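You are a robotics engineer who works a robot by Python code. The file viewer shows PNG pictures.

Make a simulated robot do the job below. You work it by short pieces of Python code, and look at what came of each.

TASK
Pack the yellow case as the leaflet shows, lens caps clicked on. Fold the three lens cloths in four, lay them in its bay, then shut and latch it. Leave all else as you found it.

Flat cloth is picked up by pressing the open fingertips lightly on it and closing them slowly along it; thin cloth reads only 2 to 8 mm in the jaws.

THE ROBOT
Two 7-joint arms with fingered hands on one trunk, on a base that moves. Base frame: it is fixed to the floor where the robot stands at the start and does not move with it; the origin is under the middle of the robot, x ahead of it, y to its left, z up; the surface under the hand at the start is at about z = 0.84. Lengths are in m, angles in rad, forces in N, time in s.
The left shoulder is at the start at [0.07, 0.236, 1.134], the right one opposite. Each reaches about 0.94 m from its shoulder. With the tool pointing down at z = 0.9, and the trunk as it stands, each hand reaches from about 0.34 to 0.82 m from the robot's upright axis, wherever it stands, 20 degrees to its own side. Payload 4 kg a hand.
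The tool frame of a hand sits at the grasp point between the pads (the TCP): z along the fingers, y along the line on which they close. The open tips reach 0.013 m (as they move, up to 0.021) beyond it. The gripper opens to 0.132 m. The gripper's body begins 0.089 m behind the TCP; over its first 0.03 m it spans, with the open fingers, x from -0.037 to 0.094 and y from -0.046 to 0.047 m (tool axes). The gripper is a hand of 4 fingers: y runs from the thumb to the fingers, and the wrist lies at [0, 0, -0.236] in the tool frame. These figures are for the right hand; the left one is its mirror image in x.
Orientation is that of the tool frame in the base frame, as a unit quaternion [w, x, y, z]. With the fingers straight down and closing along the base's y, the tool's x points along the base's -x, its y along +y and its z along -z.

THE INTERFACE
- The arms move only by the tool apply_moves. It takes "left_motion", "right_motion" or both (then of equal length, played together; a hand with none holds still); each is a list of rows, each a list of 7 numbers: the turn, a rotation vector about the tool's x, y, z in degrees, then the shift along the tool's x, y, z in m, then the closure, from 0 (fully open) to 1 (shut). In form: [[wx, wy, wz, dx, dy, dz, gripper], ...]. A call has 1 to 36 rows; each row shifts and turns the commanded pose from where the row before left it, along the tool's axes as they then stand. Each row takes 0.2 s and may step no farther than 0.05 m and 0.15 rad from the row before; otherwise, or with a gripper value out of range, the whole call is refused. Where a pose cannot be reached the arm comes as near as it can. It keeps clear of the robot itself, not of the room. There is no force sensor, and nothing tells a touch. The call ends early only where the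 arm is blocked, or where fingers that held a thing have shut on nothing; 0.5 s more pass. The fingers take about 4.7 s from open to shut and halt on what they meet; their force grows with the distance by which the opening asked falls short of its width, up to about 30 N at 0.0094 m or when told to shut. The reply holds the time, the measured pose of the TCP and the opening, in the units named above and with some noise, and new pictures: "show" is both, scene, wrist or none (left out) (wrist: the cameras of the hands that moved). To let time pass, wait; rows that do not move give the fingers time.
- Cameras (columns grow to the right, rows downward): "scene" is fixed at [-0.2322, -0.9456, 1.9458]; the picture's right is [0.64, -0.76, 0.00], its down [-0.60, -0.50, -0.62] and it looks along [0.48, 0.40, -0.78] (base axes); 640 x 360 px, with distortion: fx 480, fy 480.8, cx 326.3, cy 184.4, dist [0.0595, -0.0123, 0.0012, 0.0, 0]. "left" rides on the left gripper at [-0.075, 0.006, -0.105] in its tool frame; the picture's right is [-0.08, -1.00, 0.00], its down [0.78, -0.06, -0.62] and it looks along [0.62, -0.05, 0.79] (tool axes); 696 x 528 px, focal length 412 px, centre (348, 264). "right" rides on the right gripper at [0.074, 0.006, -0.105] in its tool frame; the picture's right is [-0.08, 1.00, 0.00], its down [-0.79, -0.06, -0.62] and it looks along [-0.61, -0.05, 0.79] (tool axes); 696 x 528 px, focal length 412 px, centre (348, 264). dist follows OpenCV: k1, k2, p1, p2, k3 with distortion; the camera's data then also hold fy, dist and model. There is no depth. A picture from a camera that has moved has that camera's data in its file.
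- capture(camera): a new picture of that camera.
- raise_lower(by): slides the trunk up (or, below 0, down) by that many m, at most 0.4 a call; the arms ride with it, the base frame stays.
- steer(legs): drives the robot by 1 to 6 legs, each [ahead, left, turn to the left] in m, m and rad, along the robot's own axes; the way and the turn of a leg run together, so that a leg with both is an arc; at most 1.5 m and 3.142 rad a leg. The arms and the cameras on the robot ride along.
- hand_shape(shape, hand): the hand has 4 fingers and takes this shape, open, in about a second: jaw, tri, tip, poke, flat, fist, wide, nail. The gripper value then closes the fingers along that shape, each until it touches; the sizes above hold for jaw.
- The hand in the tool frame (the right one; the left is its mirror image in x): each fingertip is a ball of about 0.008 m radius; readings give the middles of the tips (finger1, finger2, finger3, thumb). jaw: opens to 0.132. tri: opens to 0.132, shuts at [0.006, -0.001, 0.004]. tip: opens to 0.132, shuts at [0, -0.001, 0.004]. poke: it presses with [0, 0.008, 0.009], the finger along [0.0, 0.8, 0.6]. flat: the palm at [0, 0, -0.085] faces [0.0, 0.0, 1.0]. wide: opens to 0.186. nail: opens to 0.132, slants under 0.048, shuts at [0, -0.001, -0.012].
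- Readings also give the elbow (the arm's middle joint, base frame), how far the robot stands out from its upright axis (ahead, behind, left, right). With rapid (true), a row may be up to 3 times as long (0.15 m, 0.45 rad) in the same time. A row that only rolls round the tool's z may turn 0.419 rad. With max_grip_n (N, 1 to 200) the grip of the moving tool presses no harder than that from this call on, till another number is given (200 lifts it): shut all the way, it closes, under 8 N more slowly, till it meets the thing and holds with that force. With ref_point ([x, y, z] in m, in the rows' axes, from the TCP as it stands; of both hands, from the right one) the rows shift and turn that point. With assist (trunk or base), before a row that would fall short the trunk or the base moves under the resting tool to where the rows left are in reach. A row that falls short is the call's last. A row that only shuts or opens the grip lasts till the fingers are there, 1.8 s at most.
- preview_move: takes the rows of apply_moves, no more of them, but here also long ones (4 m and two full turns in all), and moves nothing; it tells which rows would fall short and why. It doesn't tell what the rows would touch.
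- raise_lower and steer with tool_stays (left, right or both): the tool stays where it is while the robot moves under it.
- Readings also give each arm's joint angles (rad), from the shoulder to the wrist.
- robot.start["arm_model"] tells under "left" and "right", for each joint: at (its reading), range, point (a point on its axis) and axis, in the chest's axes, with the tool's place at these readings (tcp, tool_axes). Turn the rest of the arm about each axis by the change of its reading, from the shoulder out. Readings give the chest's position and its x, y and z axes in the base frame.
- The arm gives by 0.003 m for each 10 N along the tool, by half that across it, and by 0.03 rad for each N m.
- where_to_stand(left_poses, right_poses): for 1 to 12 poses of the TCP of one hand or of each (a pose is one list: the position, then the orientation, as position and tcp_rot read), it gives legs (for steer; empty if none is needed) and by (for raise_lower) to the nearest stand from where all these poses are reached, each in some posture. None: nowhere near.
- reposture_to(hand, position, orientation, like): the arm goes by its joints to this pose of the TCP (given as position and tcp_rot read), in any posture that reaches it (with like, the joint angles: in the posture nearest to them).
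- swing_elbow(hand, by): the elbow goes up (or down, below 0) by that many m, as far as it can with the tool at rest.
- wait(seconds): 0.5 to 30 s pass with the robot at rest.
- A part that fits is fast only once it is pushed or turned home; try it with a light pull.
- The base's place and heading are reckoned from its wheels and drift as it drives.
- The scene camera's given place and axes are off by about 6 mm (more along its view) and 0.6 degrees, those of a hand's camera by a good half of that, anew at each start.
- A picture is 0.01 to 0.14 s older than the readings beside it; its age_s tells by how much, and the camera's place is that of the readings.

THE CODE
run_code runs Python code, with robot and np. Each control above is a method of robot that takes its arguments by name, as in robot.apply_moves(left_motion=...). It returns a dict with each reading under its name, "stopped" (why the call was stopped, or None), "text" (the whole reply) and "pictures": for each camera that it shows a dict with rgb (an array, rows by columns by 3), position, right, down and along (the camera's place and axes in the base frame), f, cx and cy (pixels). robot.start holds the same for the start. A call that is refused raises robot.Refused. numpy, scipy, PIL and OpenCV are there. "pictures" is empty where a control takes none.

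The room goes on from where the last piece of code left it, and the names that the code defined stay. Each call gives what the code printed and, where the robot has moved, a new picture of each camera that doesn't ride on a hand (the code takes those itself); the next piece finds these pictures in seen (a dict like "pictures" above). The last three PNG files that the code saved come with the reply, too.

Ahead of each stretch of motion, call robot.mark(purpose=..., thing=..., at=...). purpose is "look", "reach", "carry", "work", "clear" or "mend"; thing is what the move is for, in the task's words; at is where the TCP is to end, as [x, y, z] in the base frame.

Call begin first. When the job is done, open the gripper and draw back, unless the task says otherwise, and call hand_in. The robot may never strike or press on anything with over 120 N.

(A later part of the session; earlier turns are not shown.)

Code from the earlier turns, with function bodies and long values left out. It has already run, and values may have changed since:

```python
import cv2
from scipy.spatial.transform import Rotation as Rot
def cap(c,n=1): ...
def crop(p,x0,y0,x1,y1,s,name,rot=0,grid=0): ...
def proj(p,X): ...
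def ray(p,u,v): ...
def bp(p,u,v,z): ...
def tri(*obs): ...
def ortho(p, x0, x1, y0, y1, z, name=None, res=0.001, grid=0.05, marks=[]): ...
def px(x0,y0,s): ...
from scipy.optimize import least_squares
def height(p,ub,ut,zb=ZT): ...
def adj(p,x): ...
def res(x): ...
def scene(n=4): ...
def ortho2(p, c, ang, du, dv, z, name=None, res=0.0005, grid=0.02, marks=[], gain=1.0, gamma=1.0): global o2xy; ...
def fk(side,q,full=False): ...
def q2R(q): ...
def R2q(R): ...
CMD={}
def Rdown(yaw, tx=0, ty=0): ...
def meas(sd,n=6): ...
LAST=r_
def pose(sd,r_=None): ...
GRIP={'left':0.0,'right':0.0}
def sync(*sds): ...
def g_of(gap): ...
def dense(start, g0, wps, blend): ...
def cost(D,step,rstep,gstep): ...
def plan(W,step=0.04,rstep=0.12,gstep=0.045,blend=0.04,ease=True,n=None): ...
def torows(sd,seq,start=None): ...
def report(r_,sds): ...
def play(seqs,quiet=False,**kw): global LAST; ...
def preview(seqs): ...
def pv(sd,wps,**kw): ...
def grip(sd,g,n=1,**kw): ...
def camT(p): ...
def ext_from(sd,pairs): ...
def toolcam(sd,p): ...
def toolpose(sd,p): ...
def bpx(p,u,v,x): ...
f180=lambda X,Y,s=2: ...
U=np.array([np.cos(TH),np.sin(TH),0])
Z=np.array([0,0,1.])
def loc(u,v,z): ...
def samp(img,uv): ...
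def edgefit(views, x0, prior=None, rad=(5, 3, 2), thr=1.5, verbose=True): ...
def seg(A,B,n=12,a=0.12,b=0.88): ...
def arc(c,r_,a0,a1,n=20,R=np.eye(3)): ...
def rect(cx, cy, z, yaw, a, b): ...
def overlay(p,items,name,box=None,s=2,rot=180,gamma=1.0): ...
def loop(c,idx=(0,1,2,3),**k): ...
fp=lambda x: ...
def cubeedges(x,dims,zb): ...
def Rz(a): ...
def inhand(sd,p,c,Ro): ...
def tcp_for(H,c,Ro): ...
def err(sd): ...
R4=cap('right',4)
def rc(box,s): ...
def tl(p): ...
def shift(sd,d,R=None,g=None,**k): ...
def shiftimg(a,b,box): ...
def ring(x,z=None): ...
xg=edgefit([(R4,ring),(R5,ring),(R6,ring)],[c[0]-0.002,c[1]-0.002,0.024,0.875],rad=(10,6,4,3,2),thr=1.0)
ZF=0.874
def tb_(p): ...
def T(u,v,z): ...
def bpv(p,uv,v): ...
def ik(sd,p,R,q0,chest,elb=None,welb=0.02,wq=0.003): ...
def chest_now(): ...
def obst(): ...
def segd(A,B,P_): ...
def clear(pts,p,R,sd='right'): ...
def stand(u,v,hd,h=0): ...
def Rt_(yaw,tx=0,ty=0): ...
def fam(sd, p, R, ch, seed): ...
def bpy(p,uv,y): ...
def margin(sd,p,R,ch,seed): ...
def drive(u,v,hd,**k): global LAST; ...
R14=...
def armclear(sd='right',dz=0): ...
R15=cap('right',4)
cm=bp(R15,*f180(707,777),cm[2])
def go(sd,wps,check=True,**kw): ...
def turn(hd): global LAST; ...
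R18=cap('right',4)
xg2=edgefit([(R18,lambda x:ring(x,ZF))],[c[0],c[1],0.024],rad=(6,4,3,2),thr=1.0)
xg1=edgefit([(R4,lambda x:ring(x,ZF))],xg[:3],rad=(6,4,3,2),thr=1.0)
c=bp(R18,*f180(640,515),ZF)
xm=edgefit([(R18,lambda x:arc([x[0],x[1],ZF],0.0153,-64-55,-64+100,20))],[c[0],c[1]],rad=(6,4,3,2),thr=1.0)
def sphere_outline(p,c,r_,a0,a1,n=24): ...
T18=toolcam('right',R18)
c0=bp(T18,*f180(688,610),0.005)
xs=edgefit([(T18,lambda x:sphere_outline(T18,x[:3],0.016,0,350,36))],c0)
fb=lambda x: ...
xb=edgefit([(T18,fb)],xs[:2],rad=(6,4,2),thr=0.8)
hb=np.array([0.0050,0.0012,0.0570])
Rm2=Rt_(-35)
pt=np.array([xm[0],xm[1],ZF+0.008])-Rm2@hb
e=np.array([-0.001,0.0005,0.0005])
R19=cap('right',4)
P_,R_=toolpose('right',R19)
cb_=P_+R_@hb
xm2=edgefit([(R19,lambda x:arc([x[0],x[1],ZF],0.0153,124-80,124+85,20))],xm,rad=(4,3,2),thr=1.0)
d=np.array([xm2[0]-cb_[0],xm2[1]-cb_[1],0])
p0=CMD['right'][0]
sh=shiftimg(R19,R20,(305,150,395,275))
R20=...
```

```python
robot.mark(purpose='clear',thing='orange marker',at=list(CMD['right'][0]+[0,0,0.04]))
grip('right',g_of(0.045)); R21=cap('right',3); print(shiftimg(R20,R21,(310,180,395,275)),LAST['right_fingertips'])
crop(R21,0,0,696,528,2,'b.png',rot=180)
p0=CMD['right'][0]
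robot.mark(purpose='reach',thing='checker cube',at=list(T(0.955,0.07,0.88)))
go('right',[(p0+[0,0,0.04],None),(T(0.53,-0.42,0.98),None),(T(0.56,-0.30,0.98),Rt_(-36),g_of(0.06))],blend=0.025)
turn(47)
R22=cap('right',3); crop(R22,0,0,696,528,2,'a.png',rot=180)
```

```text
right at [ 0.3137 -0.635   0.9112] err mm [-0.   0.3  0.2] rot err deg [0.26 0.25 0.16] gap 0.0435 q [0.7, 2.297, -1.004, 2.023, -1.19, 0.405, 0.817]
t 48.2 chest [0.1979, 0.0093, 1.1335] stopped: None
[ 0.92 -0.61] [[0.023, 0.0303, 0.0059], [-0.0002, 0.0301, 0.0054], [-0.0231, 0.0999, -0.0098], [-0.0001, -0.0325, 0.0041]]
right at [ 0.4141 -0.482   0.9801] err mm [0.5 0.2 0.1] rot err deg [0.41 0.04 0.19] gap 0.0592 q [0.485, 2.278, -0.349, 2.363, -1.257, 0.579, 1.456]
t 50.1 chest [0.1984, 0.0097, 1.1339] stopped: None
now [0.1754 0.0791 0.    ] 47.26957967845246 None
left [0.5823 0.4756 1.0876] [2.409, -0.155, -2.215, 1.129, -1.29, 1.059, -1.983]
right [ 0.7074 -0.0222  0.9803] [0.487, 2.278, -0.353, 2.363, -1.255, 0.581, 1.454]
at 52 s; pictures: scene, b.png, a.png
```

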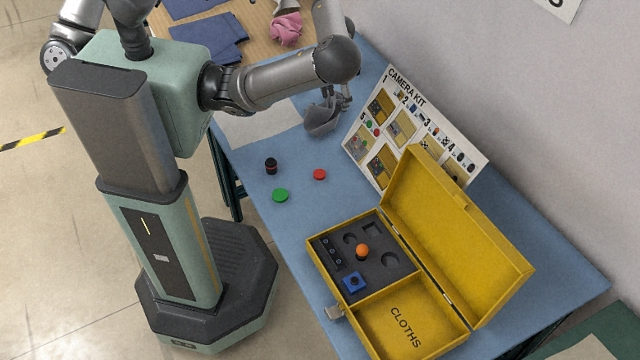

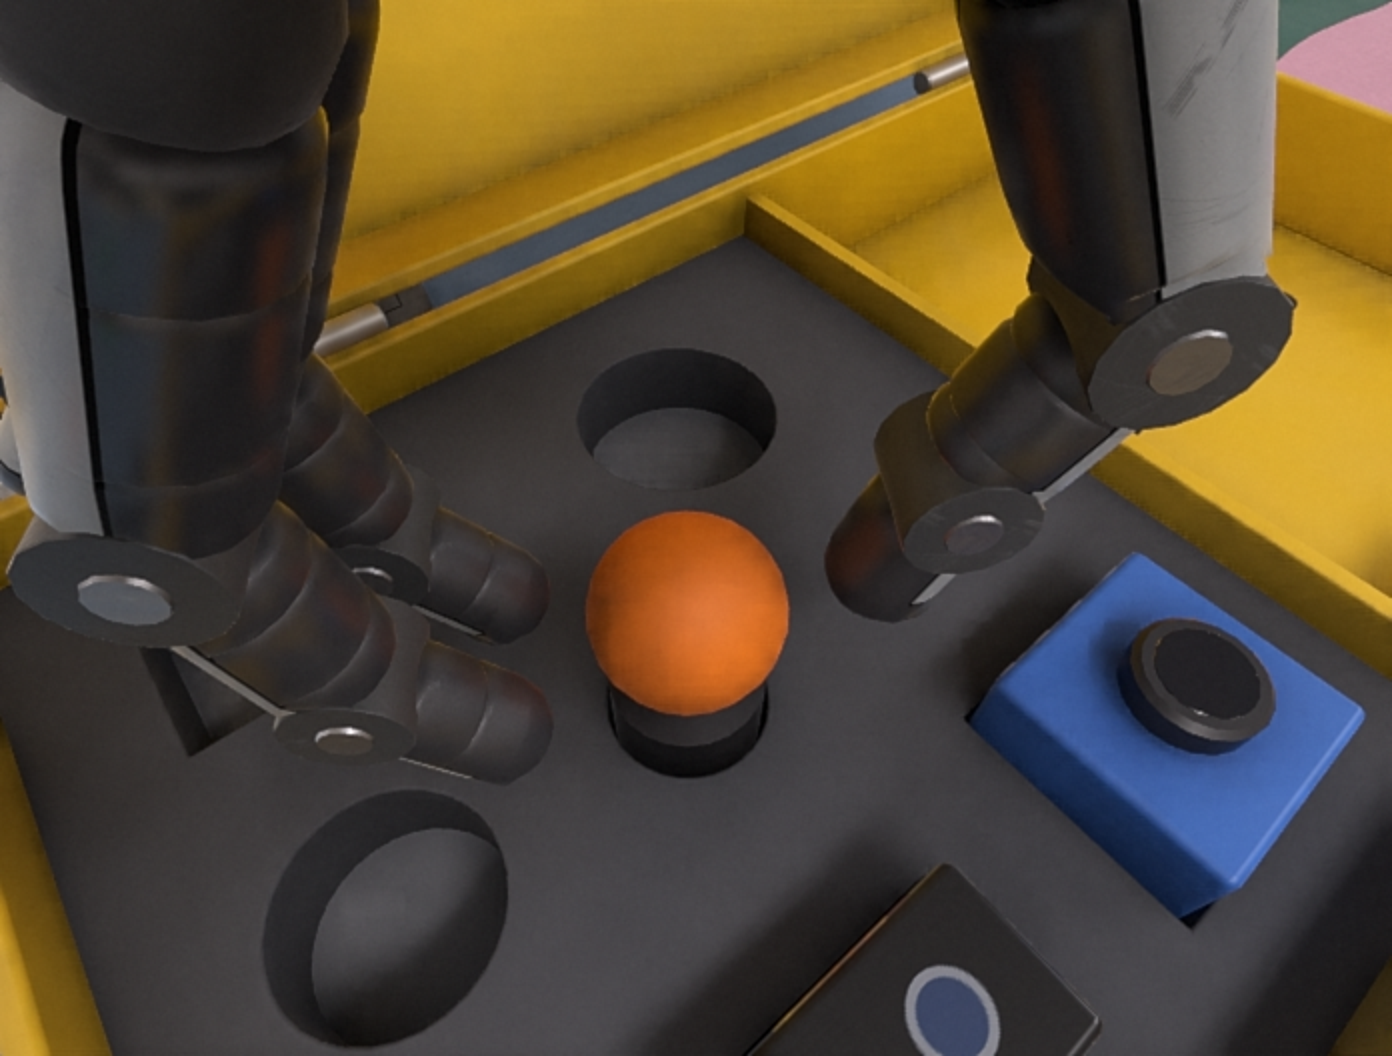

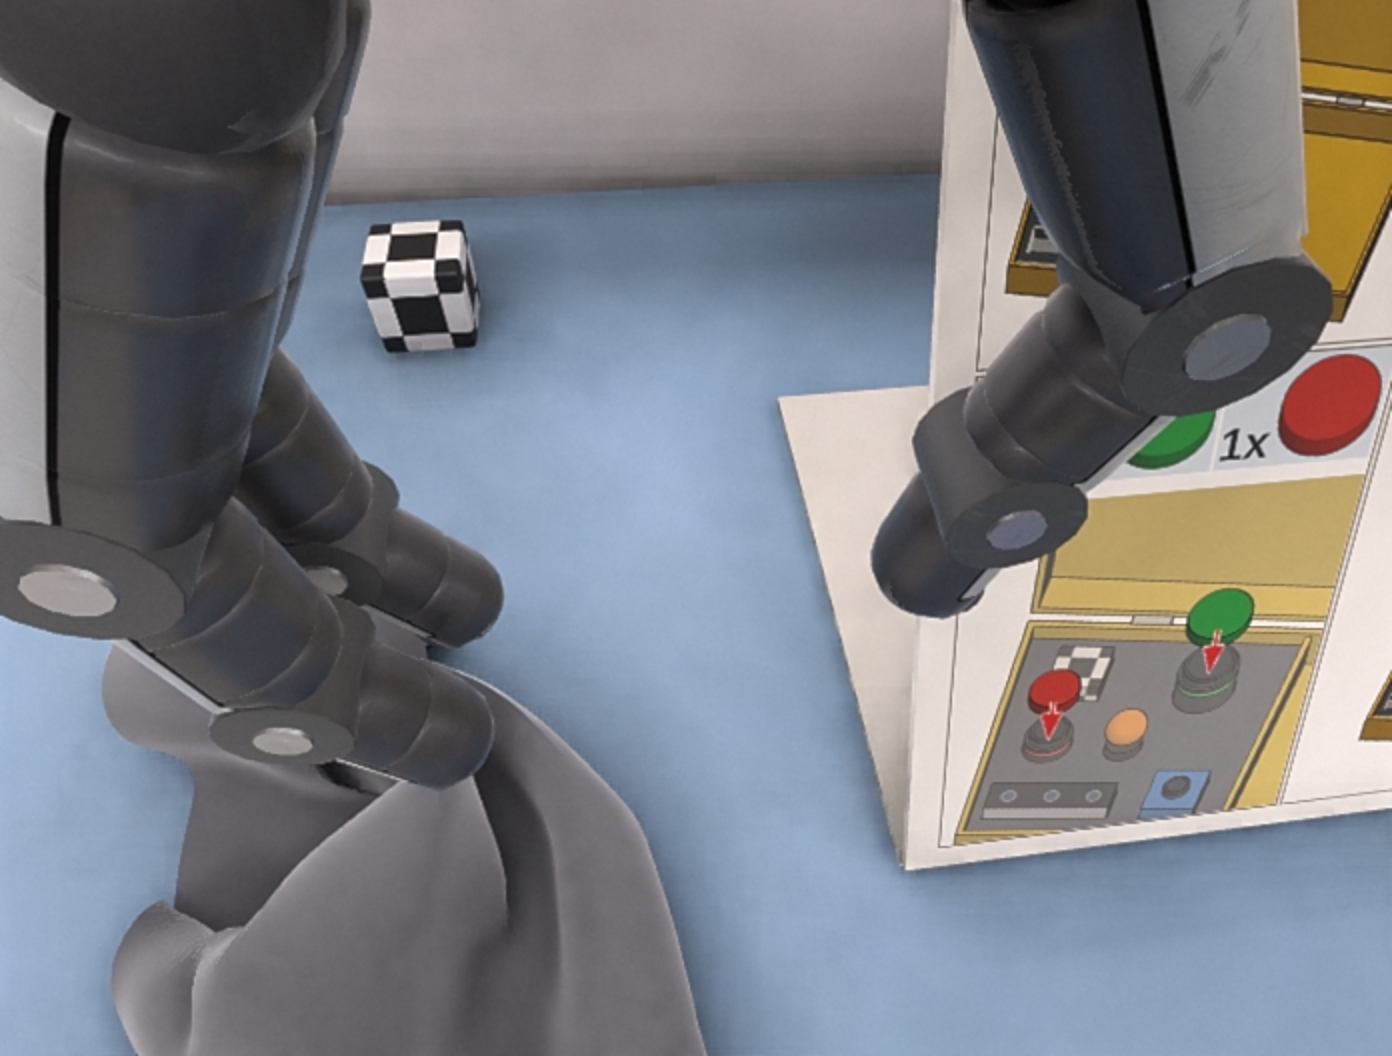

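```python
A,B=bp(R22,*f180(385,353),0.842),bp(R22,*f180(477,349),0.842); print(tb_(A),tb_(B))
cc=(A+B)/2+U*0.02; Rc=Rt_(-3)
tc=np.array([cc[0],cc[1],0.875])-Rc@np.array([0.008,-0.0005,0.0048])
go('right',[(T(0.80,0.04,0.975),Rc),(tc+[0,0,0.06],Rc,g_of(0.062))],blend=0.05); armclear()
R23=cap('right',4); crop(R23,0,0,696,528,2,'a.png',rot=180)
```

```text
[0.9345 0.0871 0.842 ] [0.9327 0.0467 0.842 ]
right at [ 0.9202 -0.2864  0.9395] err mm [-0.6 -1.1 -0.3] rot err deg [ 0.05  0.22 -0.19] gap 0.0609 q [-0.604, 2.377, 0.047, 1.344, -0.986, 0.775, 1.171]
t 54.0 chest [0.2006, 0.0114, 1.1342] stopped: None
elbow [ 0.6899 -0.0655  1.3235] wrist [0.9088 0.0886 1.2352] {'fore': 0.148, 'wr': 0.147, 'hand': 0.127, 'cam': 0.133}
at 54 s; pictures: scene, a.png
```

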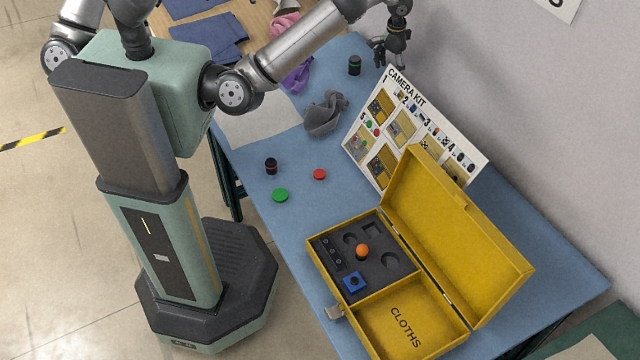

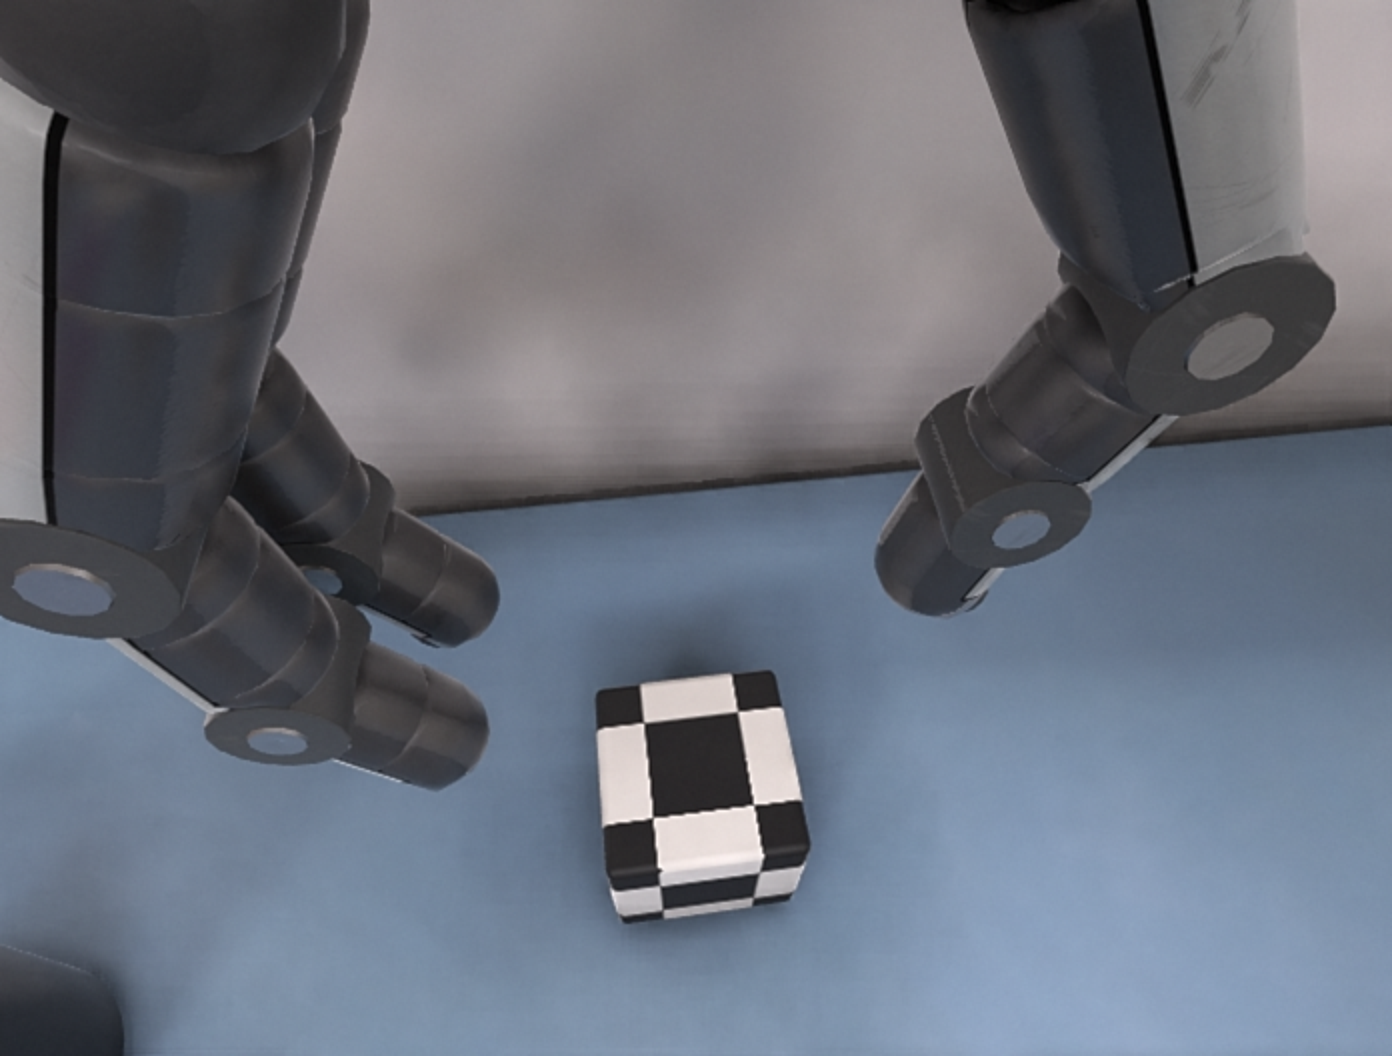

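```python
def corners(p,uvs,w=4):
    g=cv2.cvtColor(p['rgb'],cv2.COLOR_RGB2GRAY); c=np.array(uvs,np.float32).reshape(-1,1,2)
    return cv2.cornerSubPix(g,c,(w,w),(-1,-1),(3,40,0.01)).reshape(-1,2)
cs=corners(R23,[f180(*q) for q in [(653,818),(644,723),(738,711),(755,805)]])
Ps=np.array([bp(R23,*c,0.882) for c in cs]); print(np.linalg.norm(Ps-np.roll(Ps,1,0),axis=1))
cc=Ps.mean(0); d=Ps[1]+Ps[2]-Ps[0]-Ps[3]; yc=np.degrees(np.arctan2(d[1],d[0])); print(tb_(cc),yc)
Rc=Rdown(yc-2.5)
tc=np.array([cc[0],cc[1],0.8745])-Rc@np.array([0.008,-0.0005,0.0048])
go('right',[(tc-err('right')*0.5,Rc,g_of(0.054))],step=0.022)
grip('right',g_of(0.028),max_grip_n=12); print(LAST['right_fingertips'])
R24=cap('right',4); crop(R24,0,0,696,528,2,'a.png',rot=180)
```

```text
[0.02   0.0199 0.02   0.02  ]
[0.9518 0.0656 0.882 ] -21.33376552694612
right at [ 0.9185 -0.287   0.8789] err mm [-0.4 -1.7 -0.6] rot err deg [0.02 0.11 0.18] gap 0.0534 q [-0.696, 2.309, 0.089, 1.377, -0.913, 0.667, 1.223]
t 55.3 chest [0.2006, 0.0114, 1.1342] stopped: None
right at [ 0.9187 -0.287   0.879 ] err mm [-0.2 -1.7 -0.5] rot err deg [0.02 0.11 0.18] gap 0.036 q [-0.696, 2.309, 0.089, 1.379, -0.913, 0.665, 1.223]
t 56.6 chest [0.2007, 0.0114, 1.1342] stopped: None
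[[0.0235, 0.0238, 0.0056], [0.0, 0.0264, 0.0053], [-0.0232, 0.0911, -0.003], [-0.0001, -0.0272, 0.0032]]
at 57 s; pictures: scene, a.png
```

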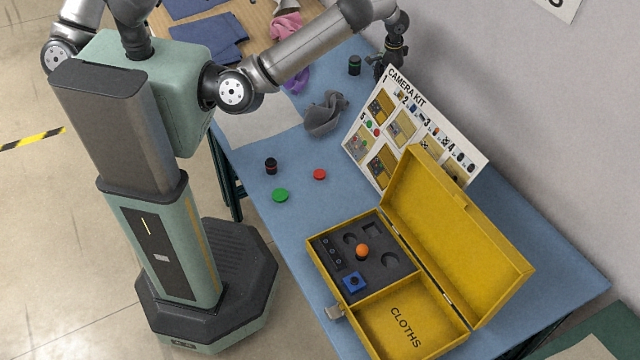

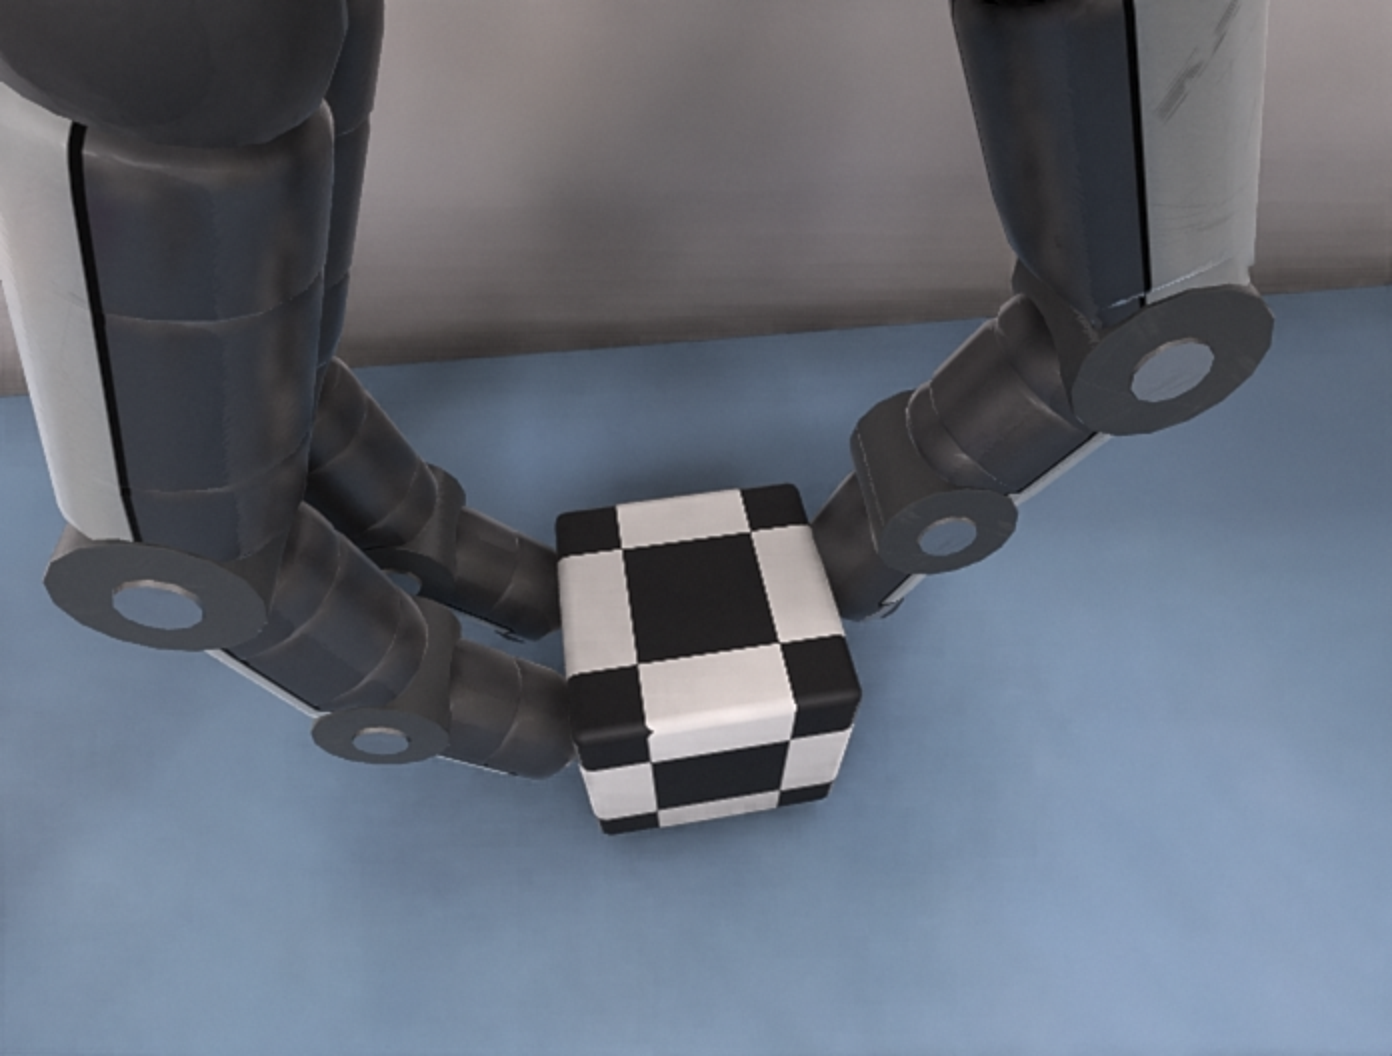

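```python
robot.mark(purpose='carry',thing='checker cube',at=list(T(0.595,-0.42,0.89)))
p0=CMD['right'][0]
go('right',[(p0+[0,0,0.03],None),(T(0.86,0.06,0.975),Rt_(3)),(T(0.707,-0.02,0.985),Rt_(20))],blend=0.05)
turn(14)
go('right',[(T(0.575,-0.37,0.975),Rt_(-6))])
R25=cap('right',4); crop(R25,0,0,696,528,2,'a.png',rot=180); print(LAST['right_fingertips'])
```

```text
right at [ 0.6517 -0.275   0.9838] err mm [-0.2 -0.7 -1.2] rot err deg [ 0.23 -0.23  0.06] gap 0.0357 q [0.459, 2.339, -0.356, 2.368, -1.182, 0.602, 1.079]
t 58.9 chest [0.1991, 0.0113, 1.1331] stopped: None
now [0.181  0.0795 0.    ] 13.407773986220805 None
left [0.7327 0.1865 1.0875] [2.41, -0.159, -2.218, 1.126, -1.29, 1.063, -1.986]
right [ 0.5627 -0.2952  0.9844] [0.457, 2.339, -0.353, 2.367, -1.183, 0.604, 1.08]
right at [ 0.4016 -0.5529  0.9751] err mm [-0.7 -0.   0.1] rot err deg [-0.14 -0.08 -0.24] gap 0.0357 q [0.469, 2.349, -0.559, 2.182, -1.175, 0.567, 0.67]
t 62.0 chest [0.1984, 0.0095, 1.1333] stopped: None
[[0.0235, 0.0238, 0.0056], [0.0, 0.0264, 0.0053], [-0.022, 0.0772, 0.0041], [-0.0001, -0.0272, 0.0032]]
at 62 s; pictures: scene, a.png
```

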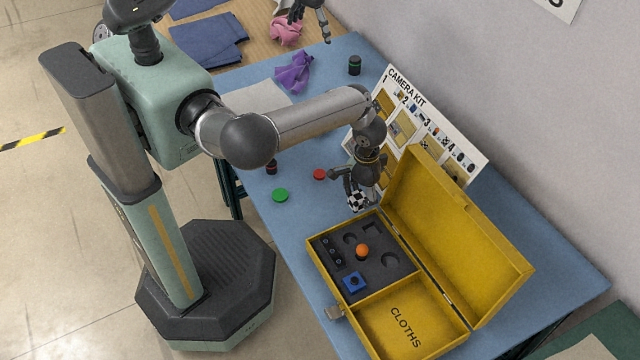

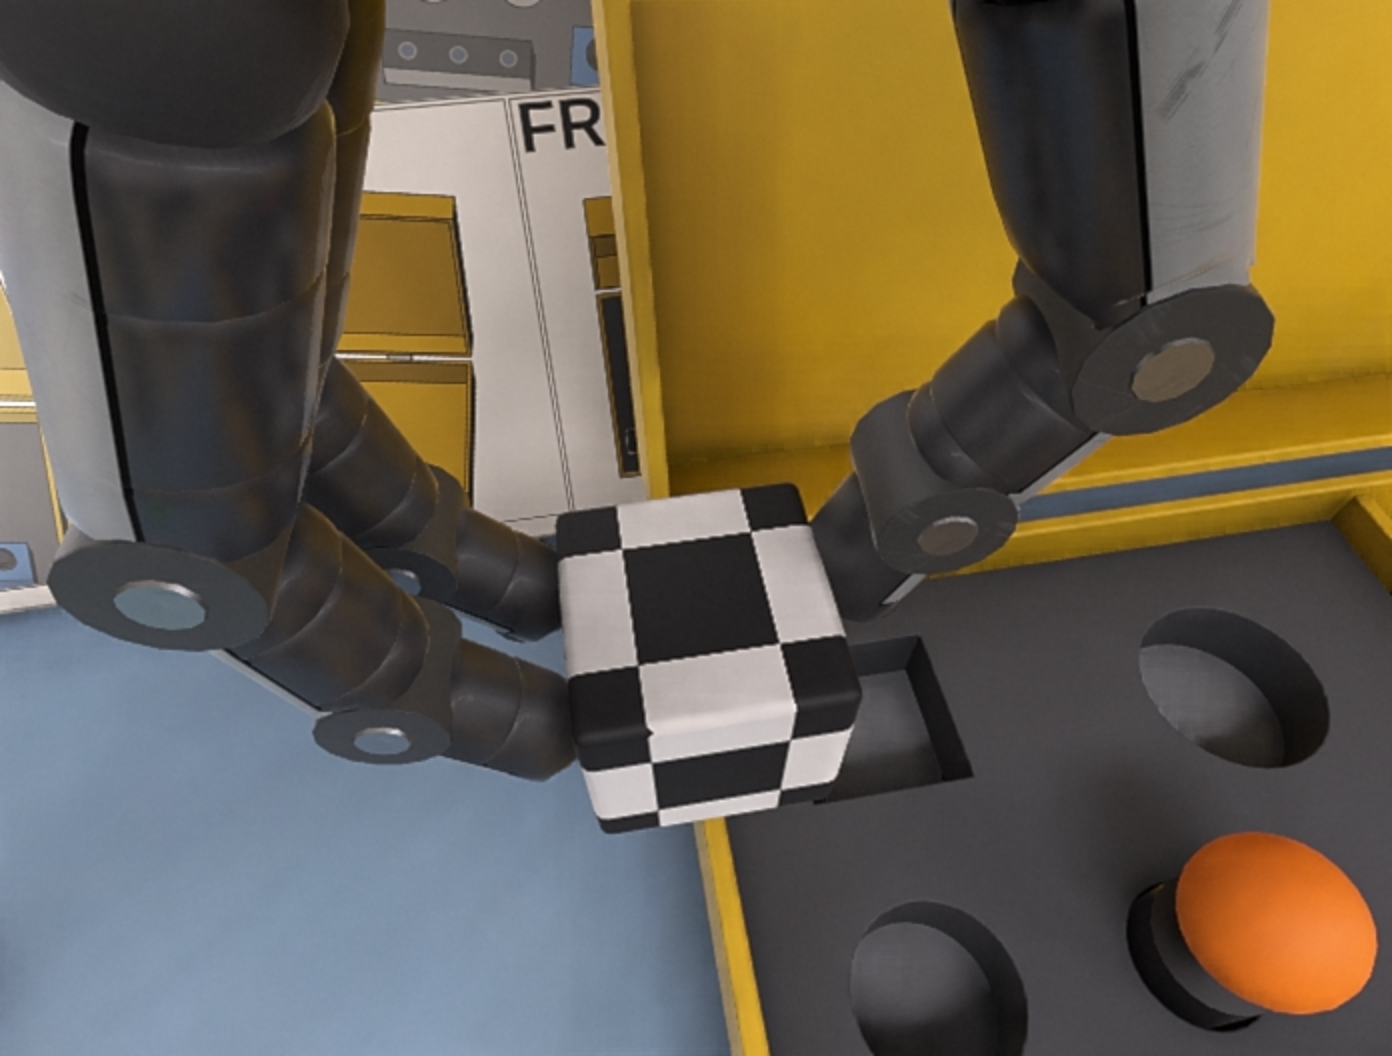

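```python
T25=toolcam('right',R25)
cs=corners(R25,[f180(*q) for q in [(638,665),(623,548),(750,532),(779,643),(652,763),(790,739),(779,791),(658,811)]],3)
M=np.array([[-.01,.01,.04],[.01,.01,.04],[.01,-.01,.04],[-.01,-.01,.04],[-.02,.01,.03],[-.02,-.01,.03],[-.02,-.01,.01],[-.02,.01,.01]])
R00=np.diag([-1.,1,-1])
o=least_squares(lambda x:(proj(T25,M@(Rot.from_rotvec(x[3:]).as_matrix()@R00).T+x[:3])-cs).ravel(),[0.008,0,0.037,0,0,0]); print(o.x[:3],np.degrees(o.x[3:]),np.abs(o.fun).max())
H=(o.x[:3],Rot.from_rotvec(o.x[3:]).as_matrix()@R00)
Ps=[bp(R25,*f180(*q),ZF) for q in [(919,636),(974,776),(815,803)]]; print([tb_(p) for p in Ps])
c=(Ps[0]+Ps[2])/2
fp=lambda x:np.concatenate([(lambda r_:np.concatenate([seg(r_[2],r_[3]),seg(r_[3],r_[0],a=.05,b=.7),seg(r_[1],r_[2],a=.65,b=.95,n=5)]))(rect(x[0],x[1],ZF,x[2],x[3],x[3]))])
xk=edgefit([(R25,fp)],[c[0],c[1],-21.3,0.043]); 
c=bp(R25,*f180(1235,687),ZF); xg3=edgefit([(R25,lambda x:ring(x,ZF))],[c[0],c[1],0.024],rad=(6,4,3,2),thr=1.0)
print('yaw check',tb_(np.array([xk[0],xk[1],0])),tb_(np.array([xg3[0],xg3[1],0])))
Hf=(H[0],H[1])
pt,Rt=tcp_for(H,[xk[0],xk[1],ZF+0.008],Rz(xk[2])); print(pt,Rot.from_matrix(Rdown(0).T@Rt).as_euler('xyz',degrees=True))
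```

```text
[ 0.0088 -0.0008  0.0364] [ 0.6933 -0.5472 -4.915 ] 0.3507335931888349
[array([ 0.6083, -0.4425,  0.874 ]), array([ 0.5664, -0.4422,  0.874 ]), array([ 0.5669, -0.4003,  0.874 ])]
fit [  0.3953  -0.6053 -21.7565   0.0425] rms 0.1 n [29]
fit [ 0.3505 -0.6962  0.0243] rms 0.19 n [36]
yaw check [ 0.5875 -0.4214  0.    ] [ 0.5786 -0.5223  0.    ]
[ 0.4037 -0.6091  0.9183] [-0.669   0.5762 26.6683]
at 62 s; pictures: none, as the robot has not moved
```

```python
o=least_squares(lambda x:(proj(T25,M@(Rz(x[3])@R00).T+x[:3])-cs).ravel(),[0.008,0,0.037,0]); print(o.x,np.abs(o.fun).max())
H=(o.x[:3],Rz(o.x[3])@R00)
pt,Rt=tcp_for(H,[xk[0],xk[1],ZF+0.008],Rz(-21.6))
e=err('right')
go('right',[(pt-e+[-0.002,0.008,0.03],Rt),(pt-e,Rt)],step=0.03,blend=0.02)
R26=cap('right',4); P_,R_=toolpose('right',R26); cb_=P_+R_@H[0]; print('bottom',cb_)
overlay(R26,[loop(rect(xk[0],xk[1],ZF,xk[2],xk[3],xk[3])),loop(rect(cb_[0],cb_[1],cb_[2],-21.6,0.04,0.04))],'a.png',box=(230,60,450,300),s=5,gamma=0.6)
```

```text
[ 0.009  -0.0004  0.0366 -5.2971] 0.5965527293134016
right at [ 0.4035 -0.609   0.9185] err mm [-0.7  0.   0. ] rot err deg [ 0.08 -0.14  0.06] gap 0.0357 q [0.396, 2.238, -0.696, 2.025, -1.107, 0.45, 0.545]
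t 63.4 chest [0.1984, 0.0094, 1.1333] stopped: None
bottom [ 0.3958 -0.6061  0.8818]
at 63 s; pictures: scene, a.png
```

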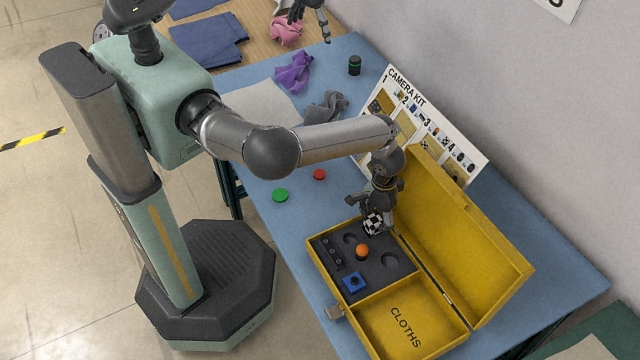

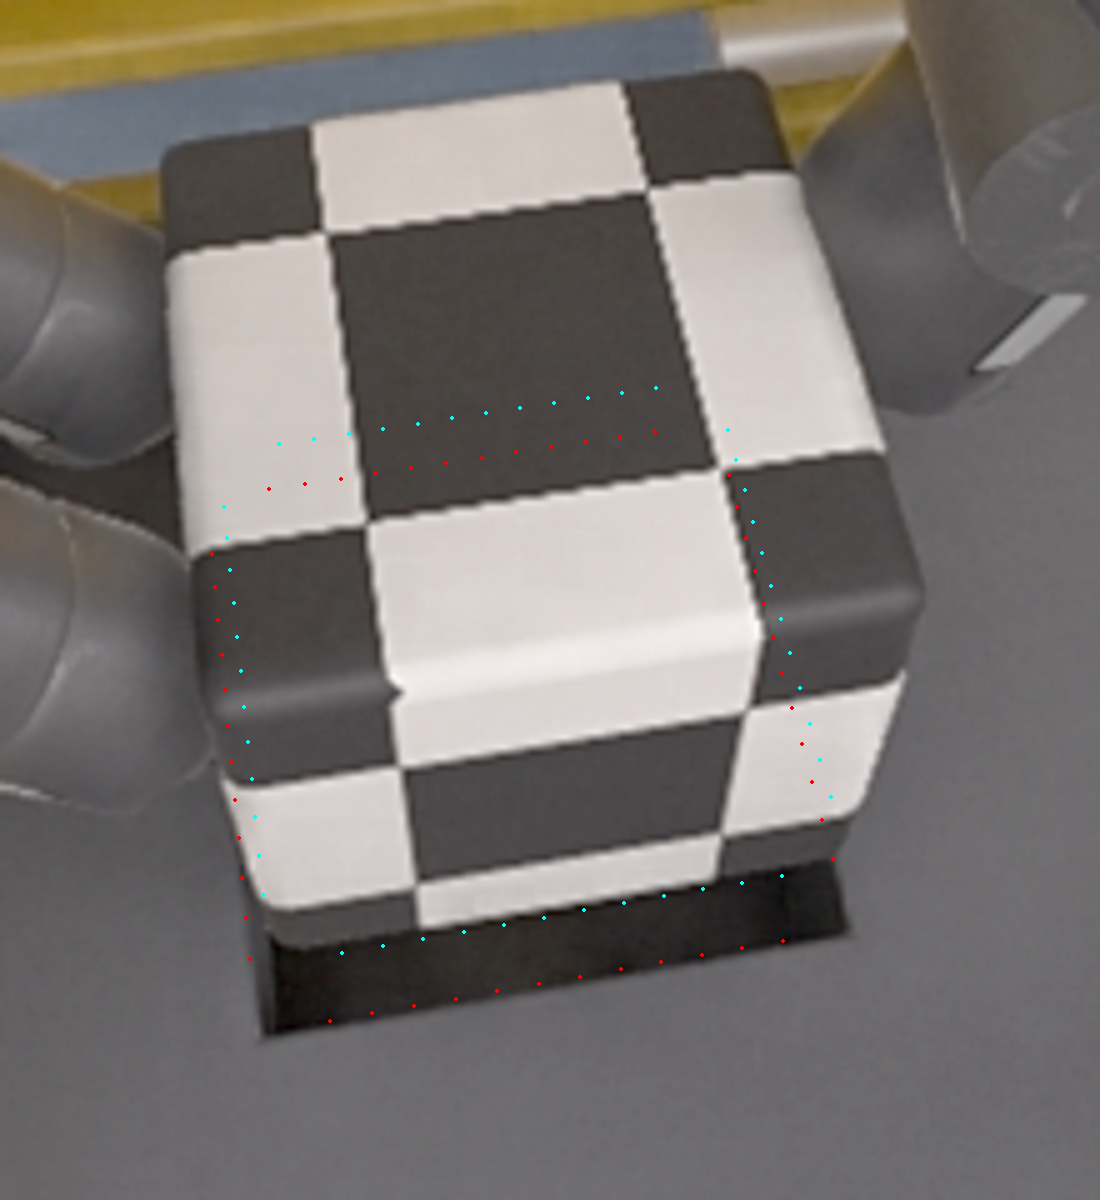

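```python
a=rc((230,60,450,300),5); A,B=bp(R26,*a(259,1040),ZF),bp(R26,*a(852,934),ZF)
c=(A+B)/2+U*0.0213; d=c-cb_; d[2]=0; print(d,np.linalg.norm(A-B),np.degrees(np.arctan2(-(A-B)[0],(A-B)[1])))
p0=CMD['right'][0]
go('right',[(p0+d-0.003*Z,None),(p0+d-0.015*Z,None)],step=0.005,ease=False,blend=0.001)
R27=cap('right',3); sh=shiftimg(R26,R27,(290,150,400,270)); print(sh,LAST['right_fingertips'])
if np.abs(sh).max()<1.0:
    shift('right',[0,0,-0.012],step=0.006,ease=False)
    R27=cap('right',3); print(shiftimg(R26,R27,(290,150,400,270)),LAST['right_fingertips'])
crop(R27,0,0,696,528,2,'b.png',rot=180)
```

```text
[-0.0007  0.0011  0.    ] 0.0423372306458237 -21.678750214299843
right at [ 0.4035 -0.6082  0.9031] err mm [-0.  -0.2 -0.4] rot err deg [-0.03 -0.11  0.06] gap 0.0354 q [0.396, 2.213, -0.721, 2.033, -1.087, 0.415, 0.553]
t 64.6 chest [0.1984, 0.0092, 1.1333] stopped: None
[-0.99  0.27] [[0.0235, 0.0238, 0.0056], [0.0, 0.0264, 0.0053], [-0.022, 0.0772, 0.0041], [-0.0001, -0.0272, 0.0032]]
right at [ 0.4033 -0.6085  0.8909] err mm [-0.2 -0.5 -0.6] rot err deg [ 0.11 -0.03  0.17] gap 0.0354 q [0.394, 2.194, -0.74, 2.033, -1.073, 0.389, 0.557]
t 65.3 chest [0.1985, 0.009, 1.1333] stopped: None
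[-1.13  0.05] [[0.0235, 0.0238, 0.0056], [0.0, 0.0264, 0.0053], [-0.022, 0.0772, 0.0041], [-0.0001, -0.0272, 0.0032]]
at 65 s; pictures: scene, b.png
```

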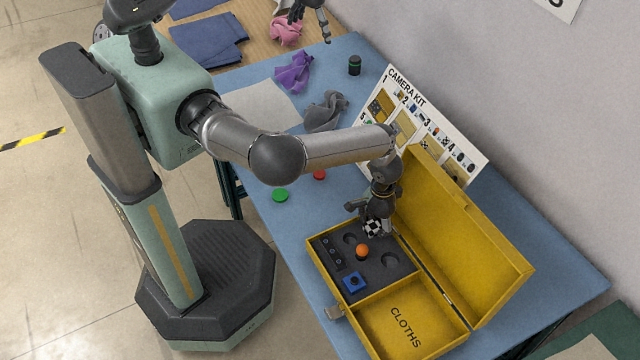

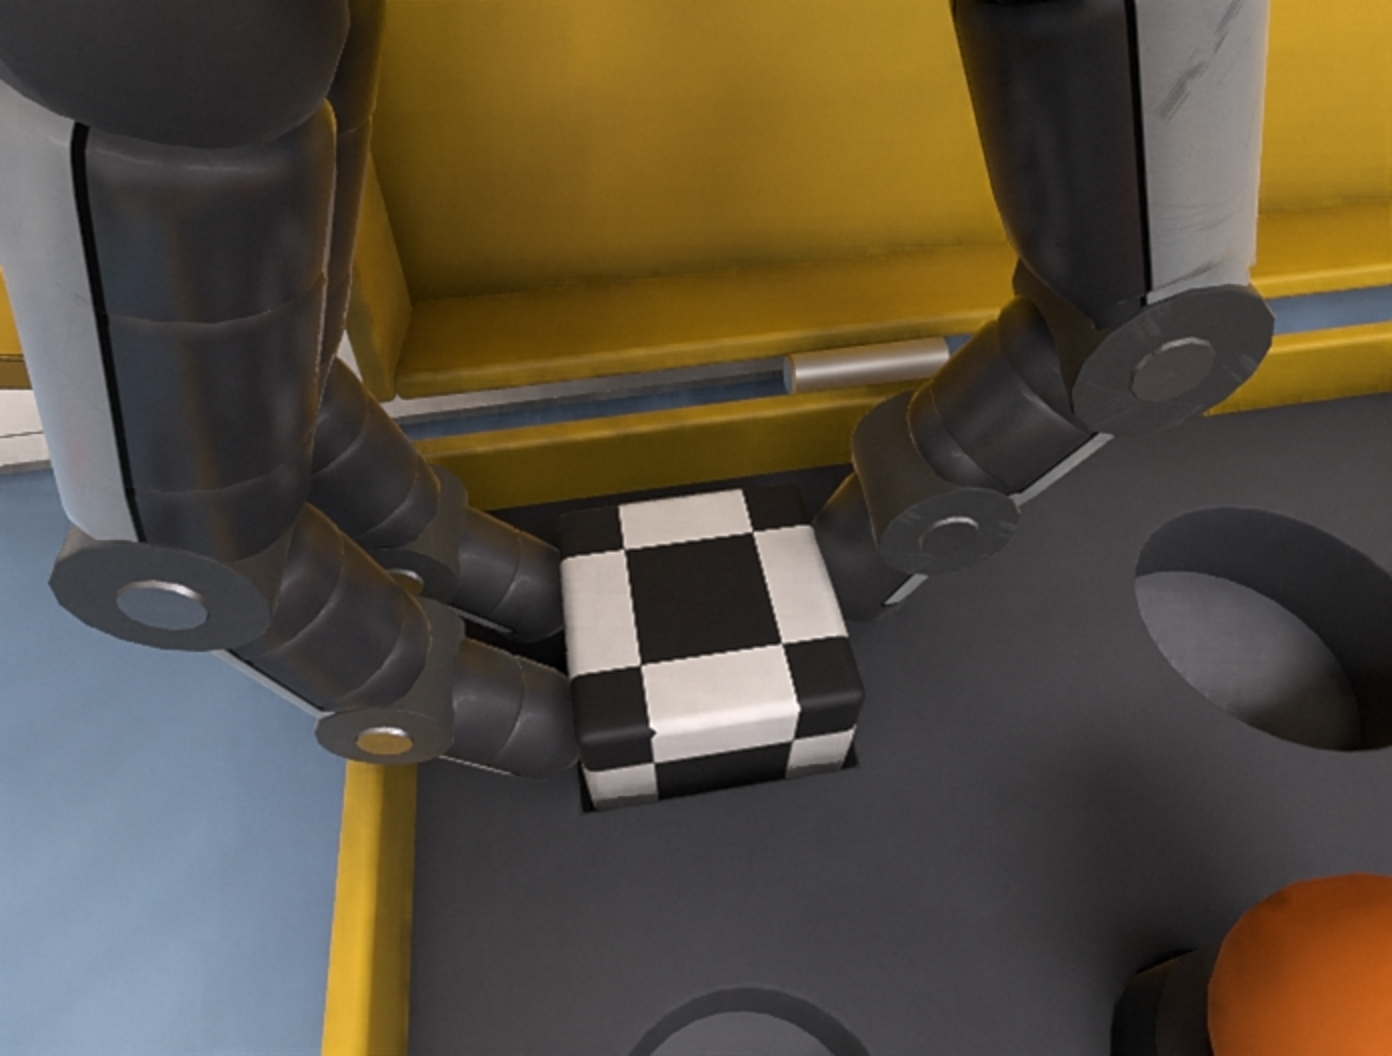

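```python
robot.mark(purpose='clear',thing='checker cube',at=list(CMD['right'][0]+[0,0,0.04]))
shift('right',[0,0,0.001],g=g_of(0.047),gstep=0.08); R28=cap('right',3); print(shiftimg(R27,R28,(300,170,395,270)),LAST['right_fingertips'])
crop(R28,0,0,696,528,2,'b.png',rot=180)
p0=CMD['right'][0]
robot.mark(purpose='reach',thing='green lens',at=list(T(0.92,0.215,0.885)))
go('right',[(p0+[0,0,0.04],None),(T(0.58,-0.39,0.975),None,g_of(0.06)),(T(0.565,-0.28,0.98),Rt_(-30),g_of(0.085))],blend=0.025)
LAST=robot.hand_shape(shape='jaw',hand='right'); GRIP['right']=0.0
turn(54)
R29=cap('right',3); crop(R29,0,0,696,528,2,'a.png',rot=180)
```

```text
right at [ 0.4032 -0.6089  0.8918] err mm [-0.3 -0.9 -0.7] rot err deg [ 0.08 -0.14  0.06] gap 0.0455 q [0.394, 2.196, -0.74, 2.033, -1.073, 0.389, 0.555]
t 67.2 chest [0.1983, 0.0091, 1.1333] stopped: None
[ 3.87 -4.87] [[0.0227, 0.0298, 0.0046], [0.0006, 0.0311, 0.0052], [-0.0232, 0.0949, -0.006], [0.0, -0.0316, 0.0043]]
right at [ 0.4252 -0.4656  0.9792] err mm [-0.3 -0.2 -0.8] rot err deg [ 0.21 -0.1  -0.12] gap 0.0818 q [0.436, 2.281, -0.29, 2.391, -1.218, 0.585, 1.424]
t 69.5 chest [0.1984, 0.0095, 1.134] stopped: None
now [0.1782 0.0796 0.    ] 54.2596647790485 None
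left [0.5313 0.5209 1.088 ] [2.409, -0.157, -2.217, 1.129, -1.29, 1.061, -1.983]
right [0.708  0.0578 0.9794] [0.442, 2.283, -0.293, 2.391, -1.218, 0.586, 1.419]
at 73 s; pictures: scene, b.png, a.png
```

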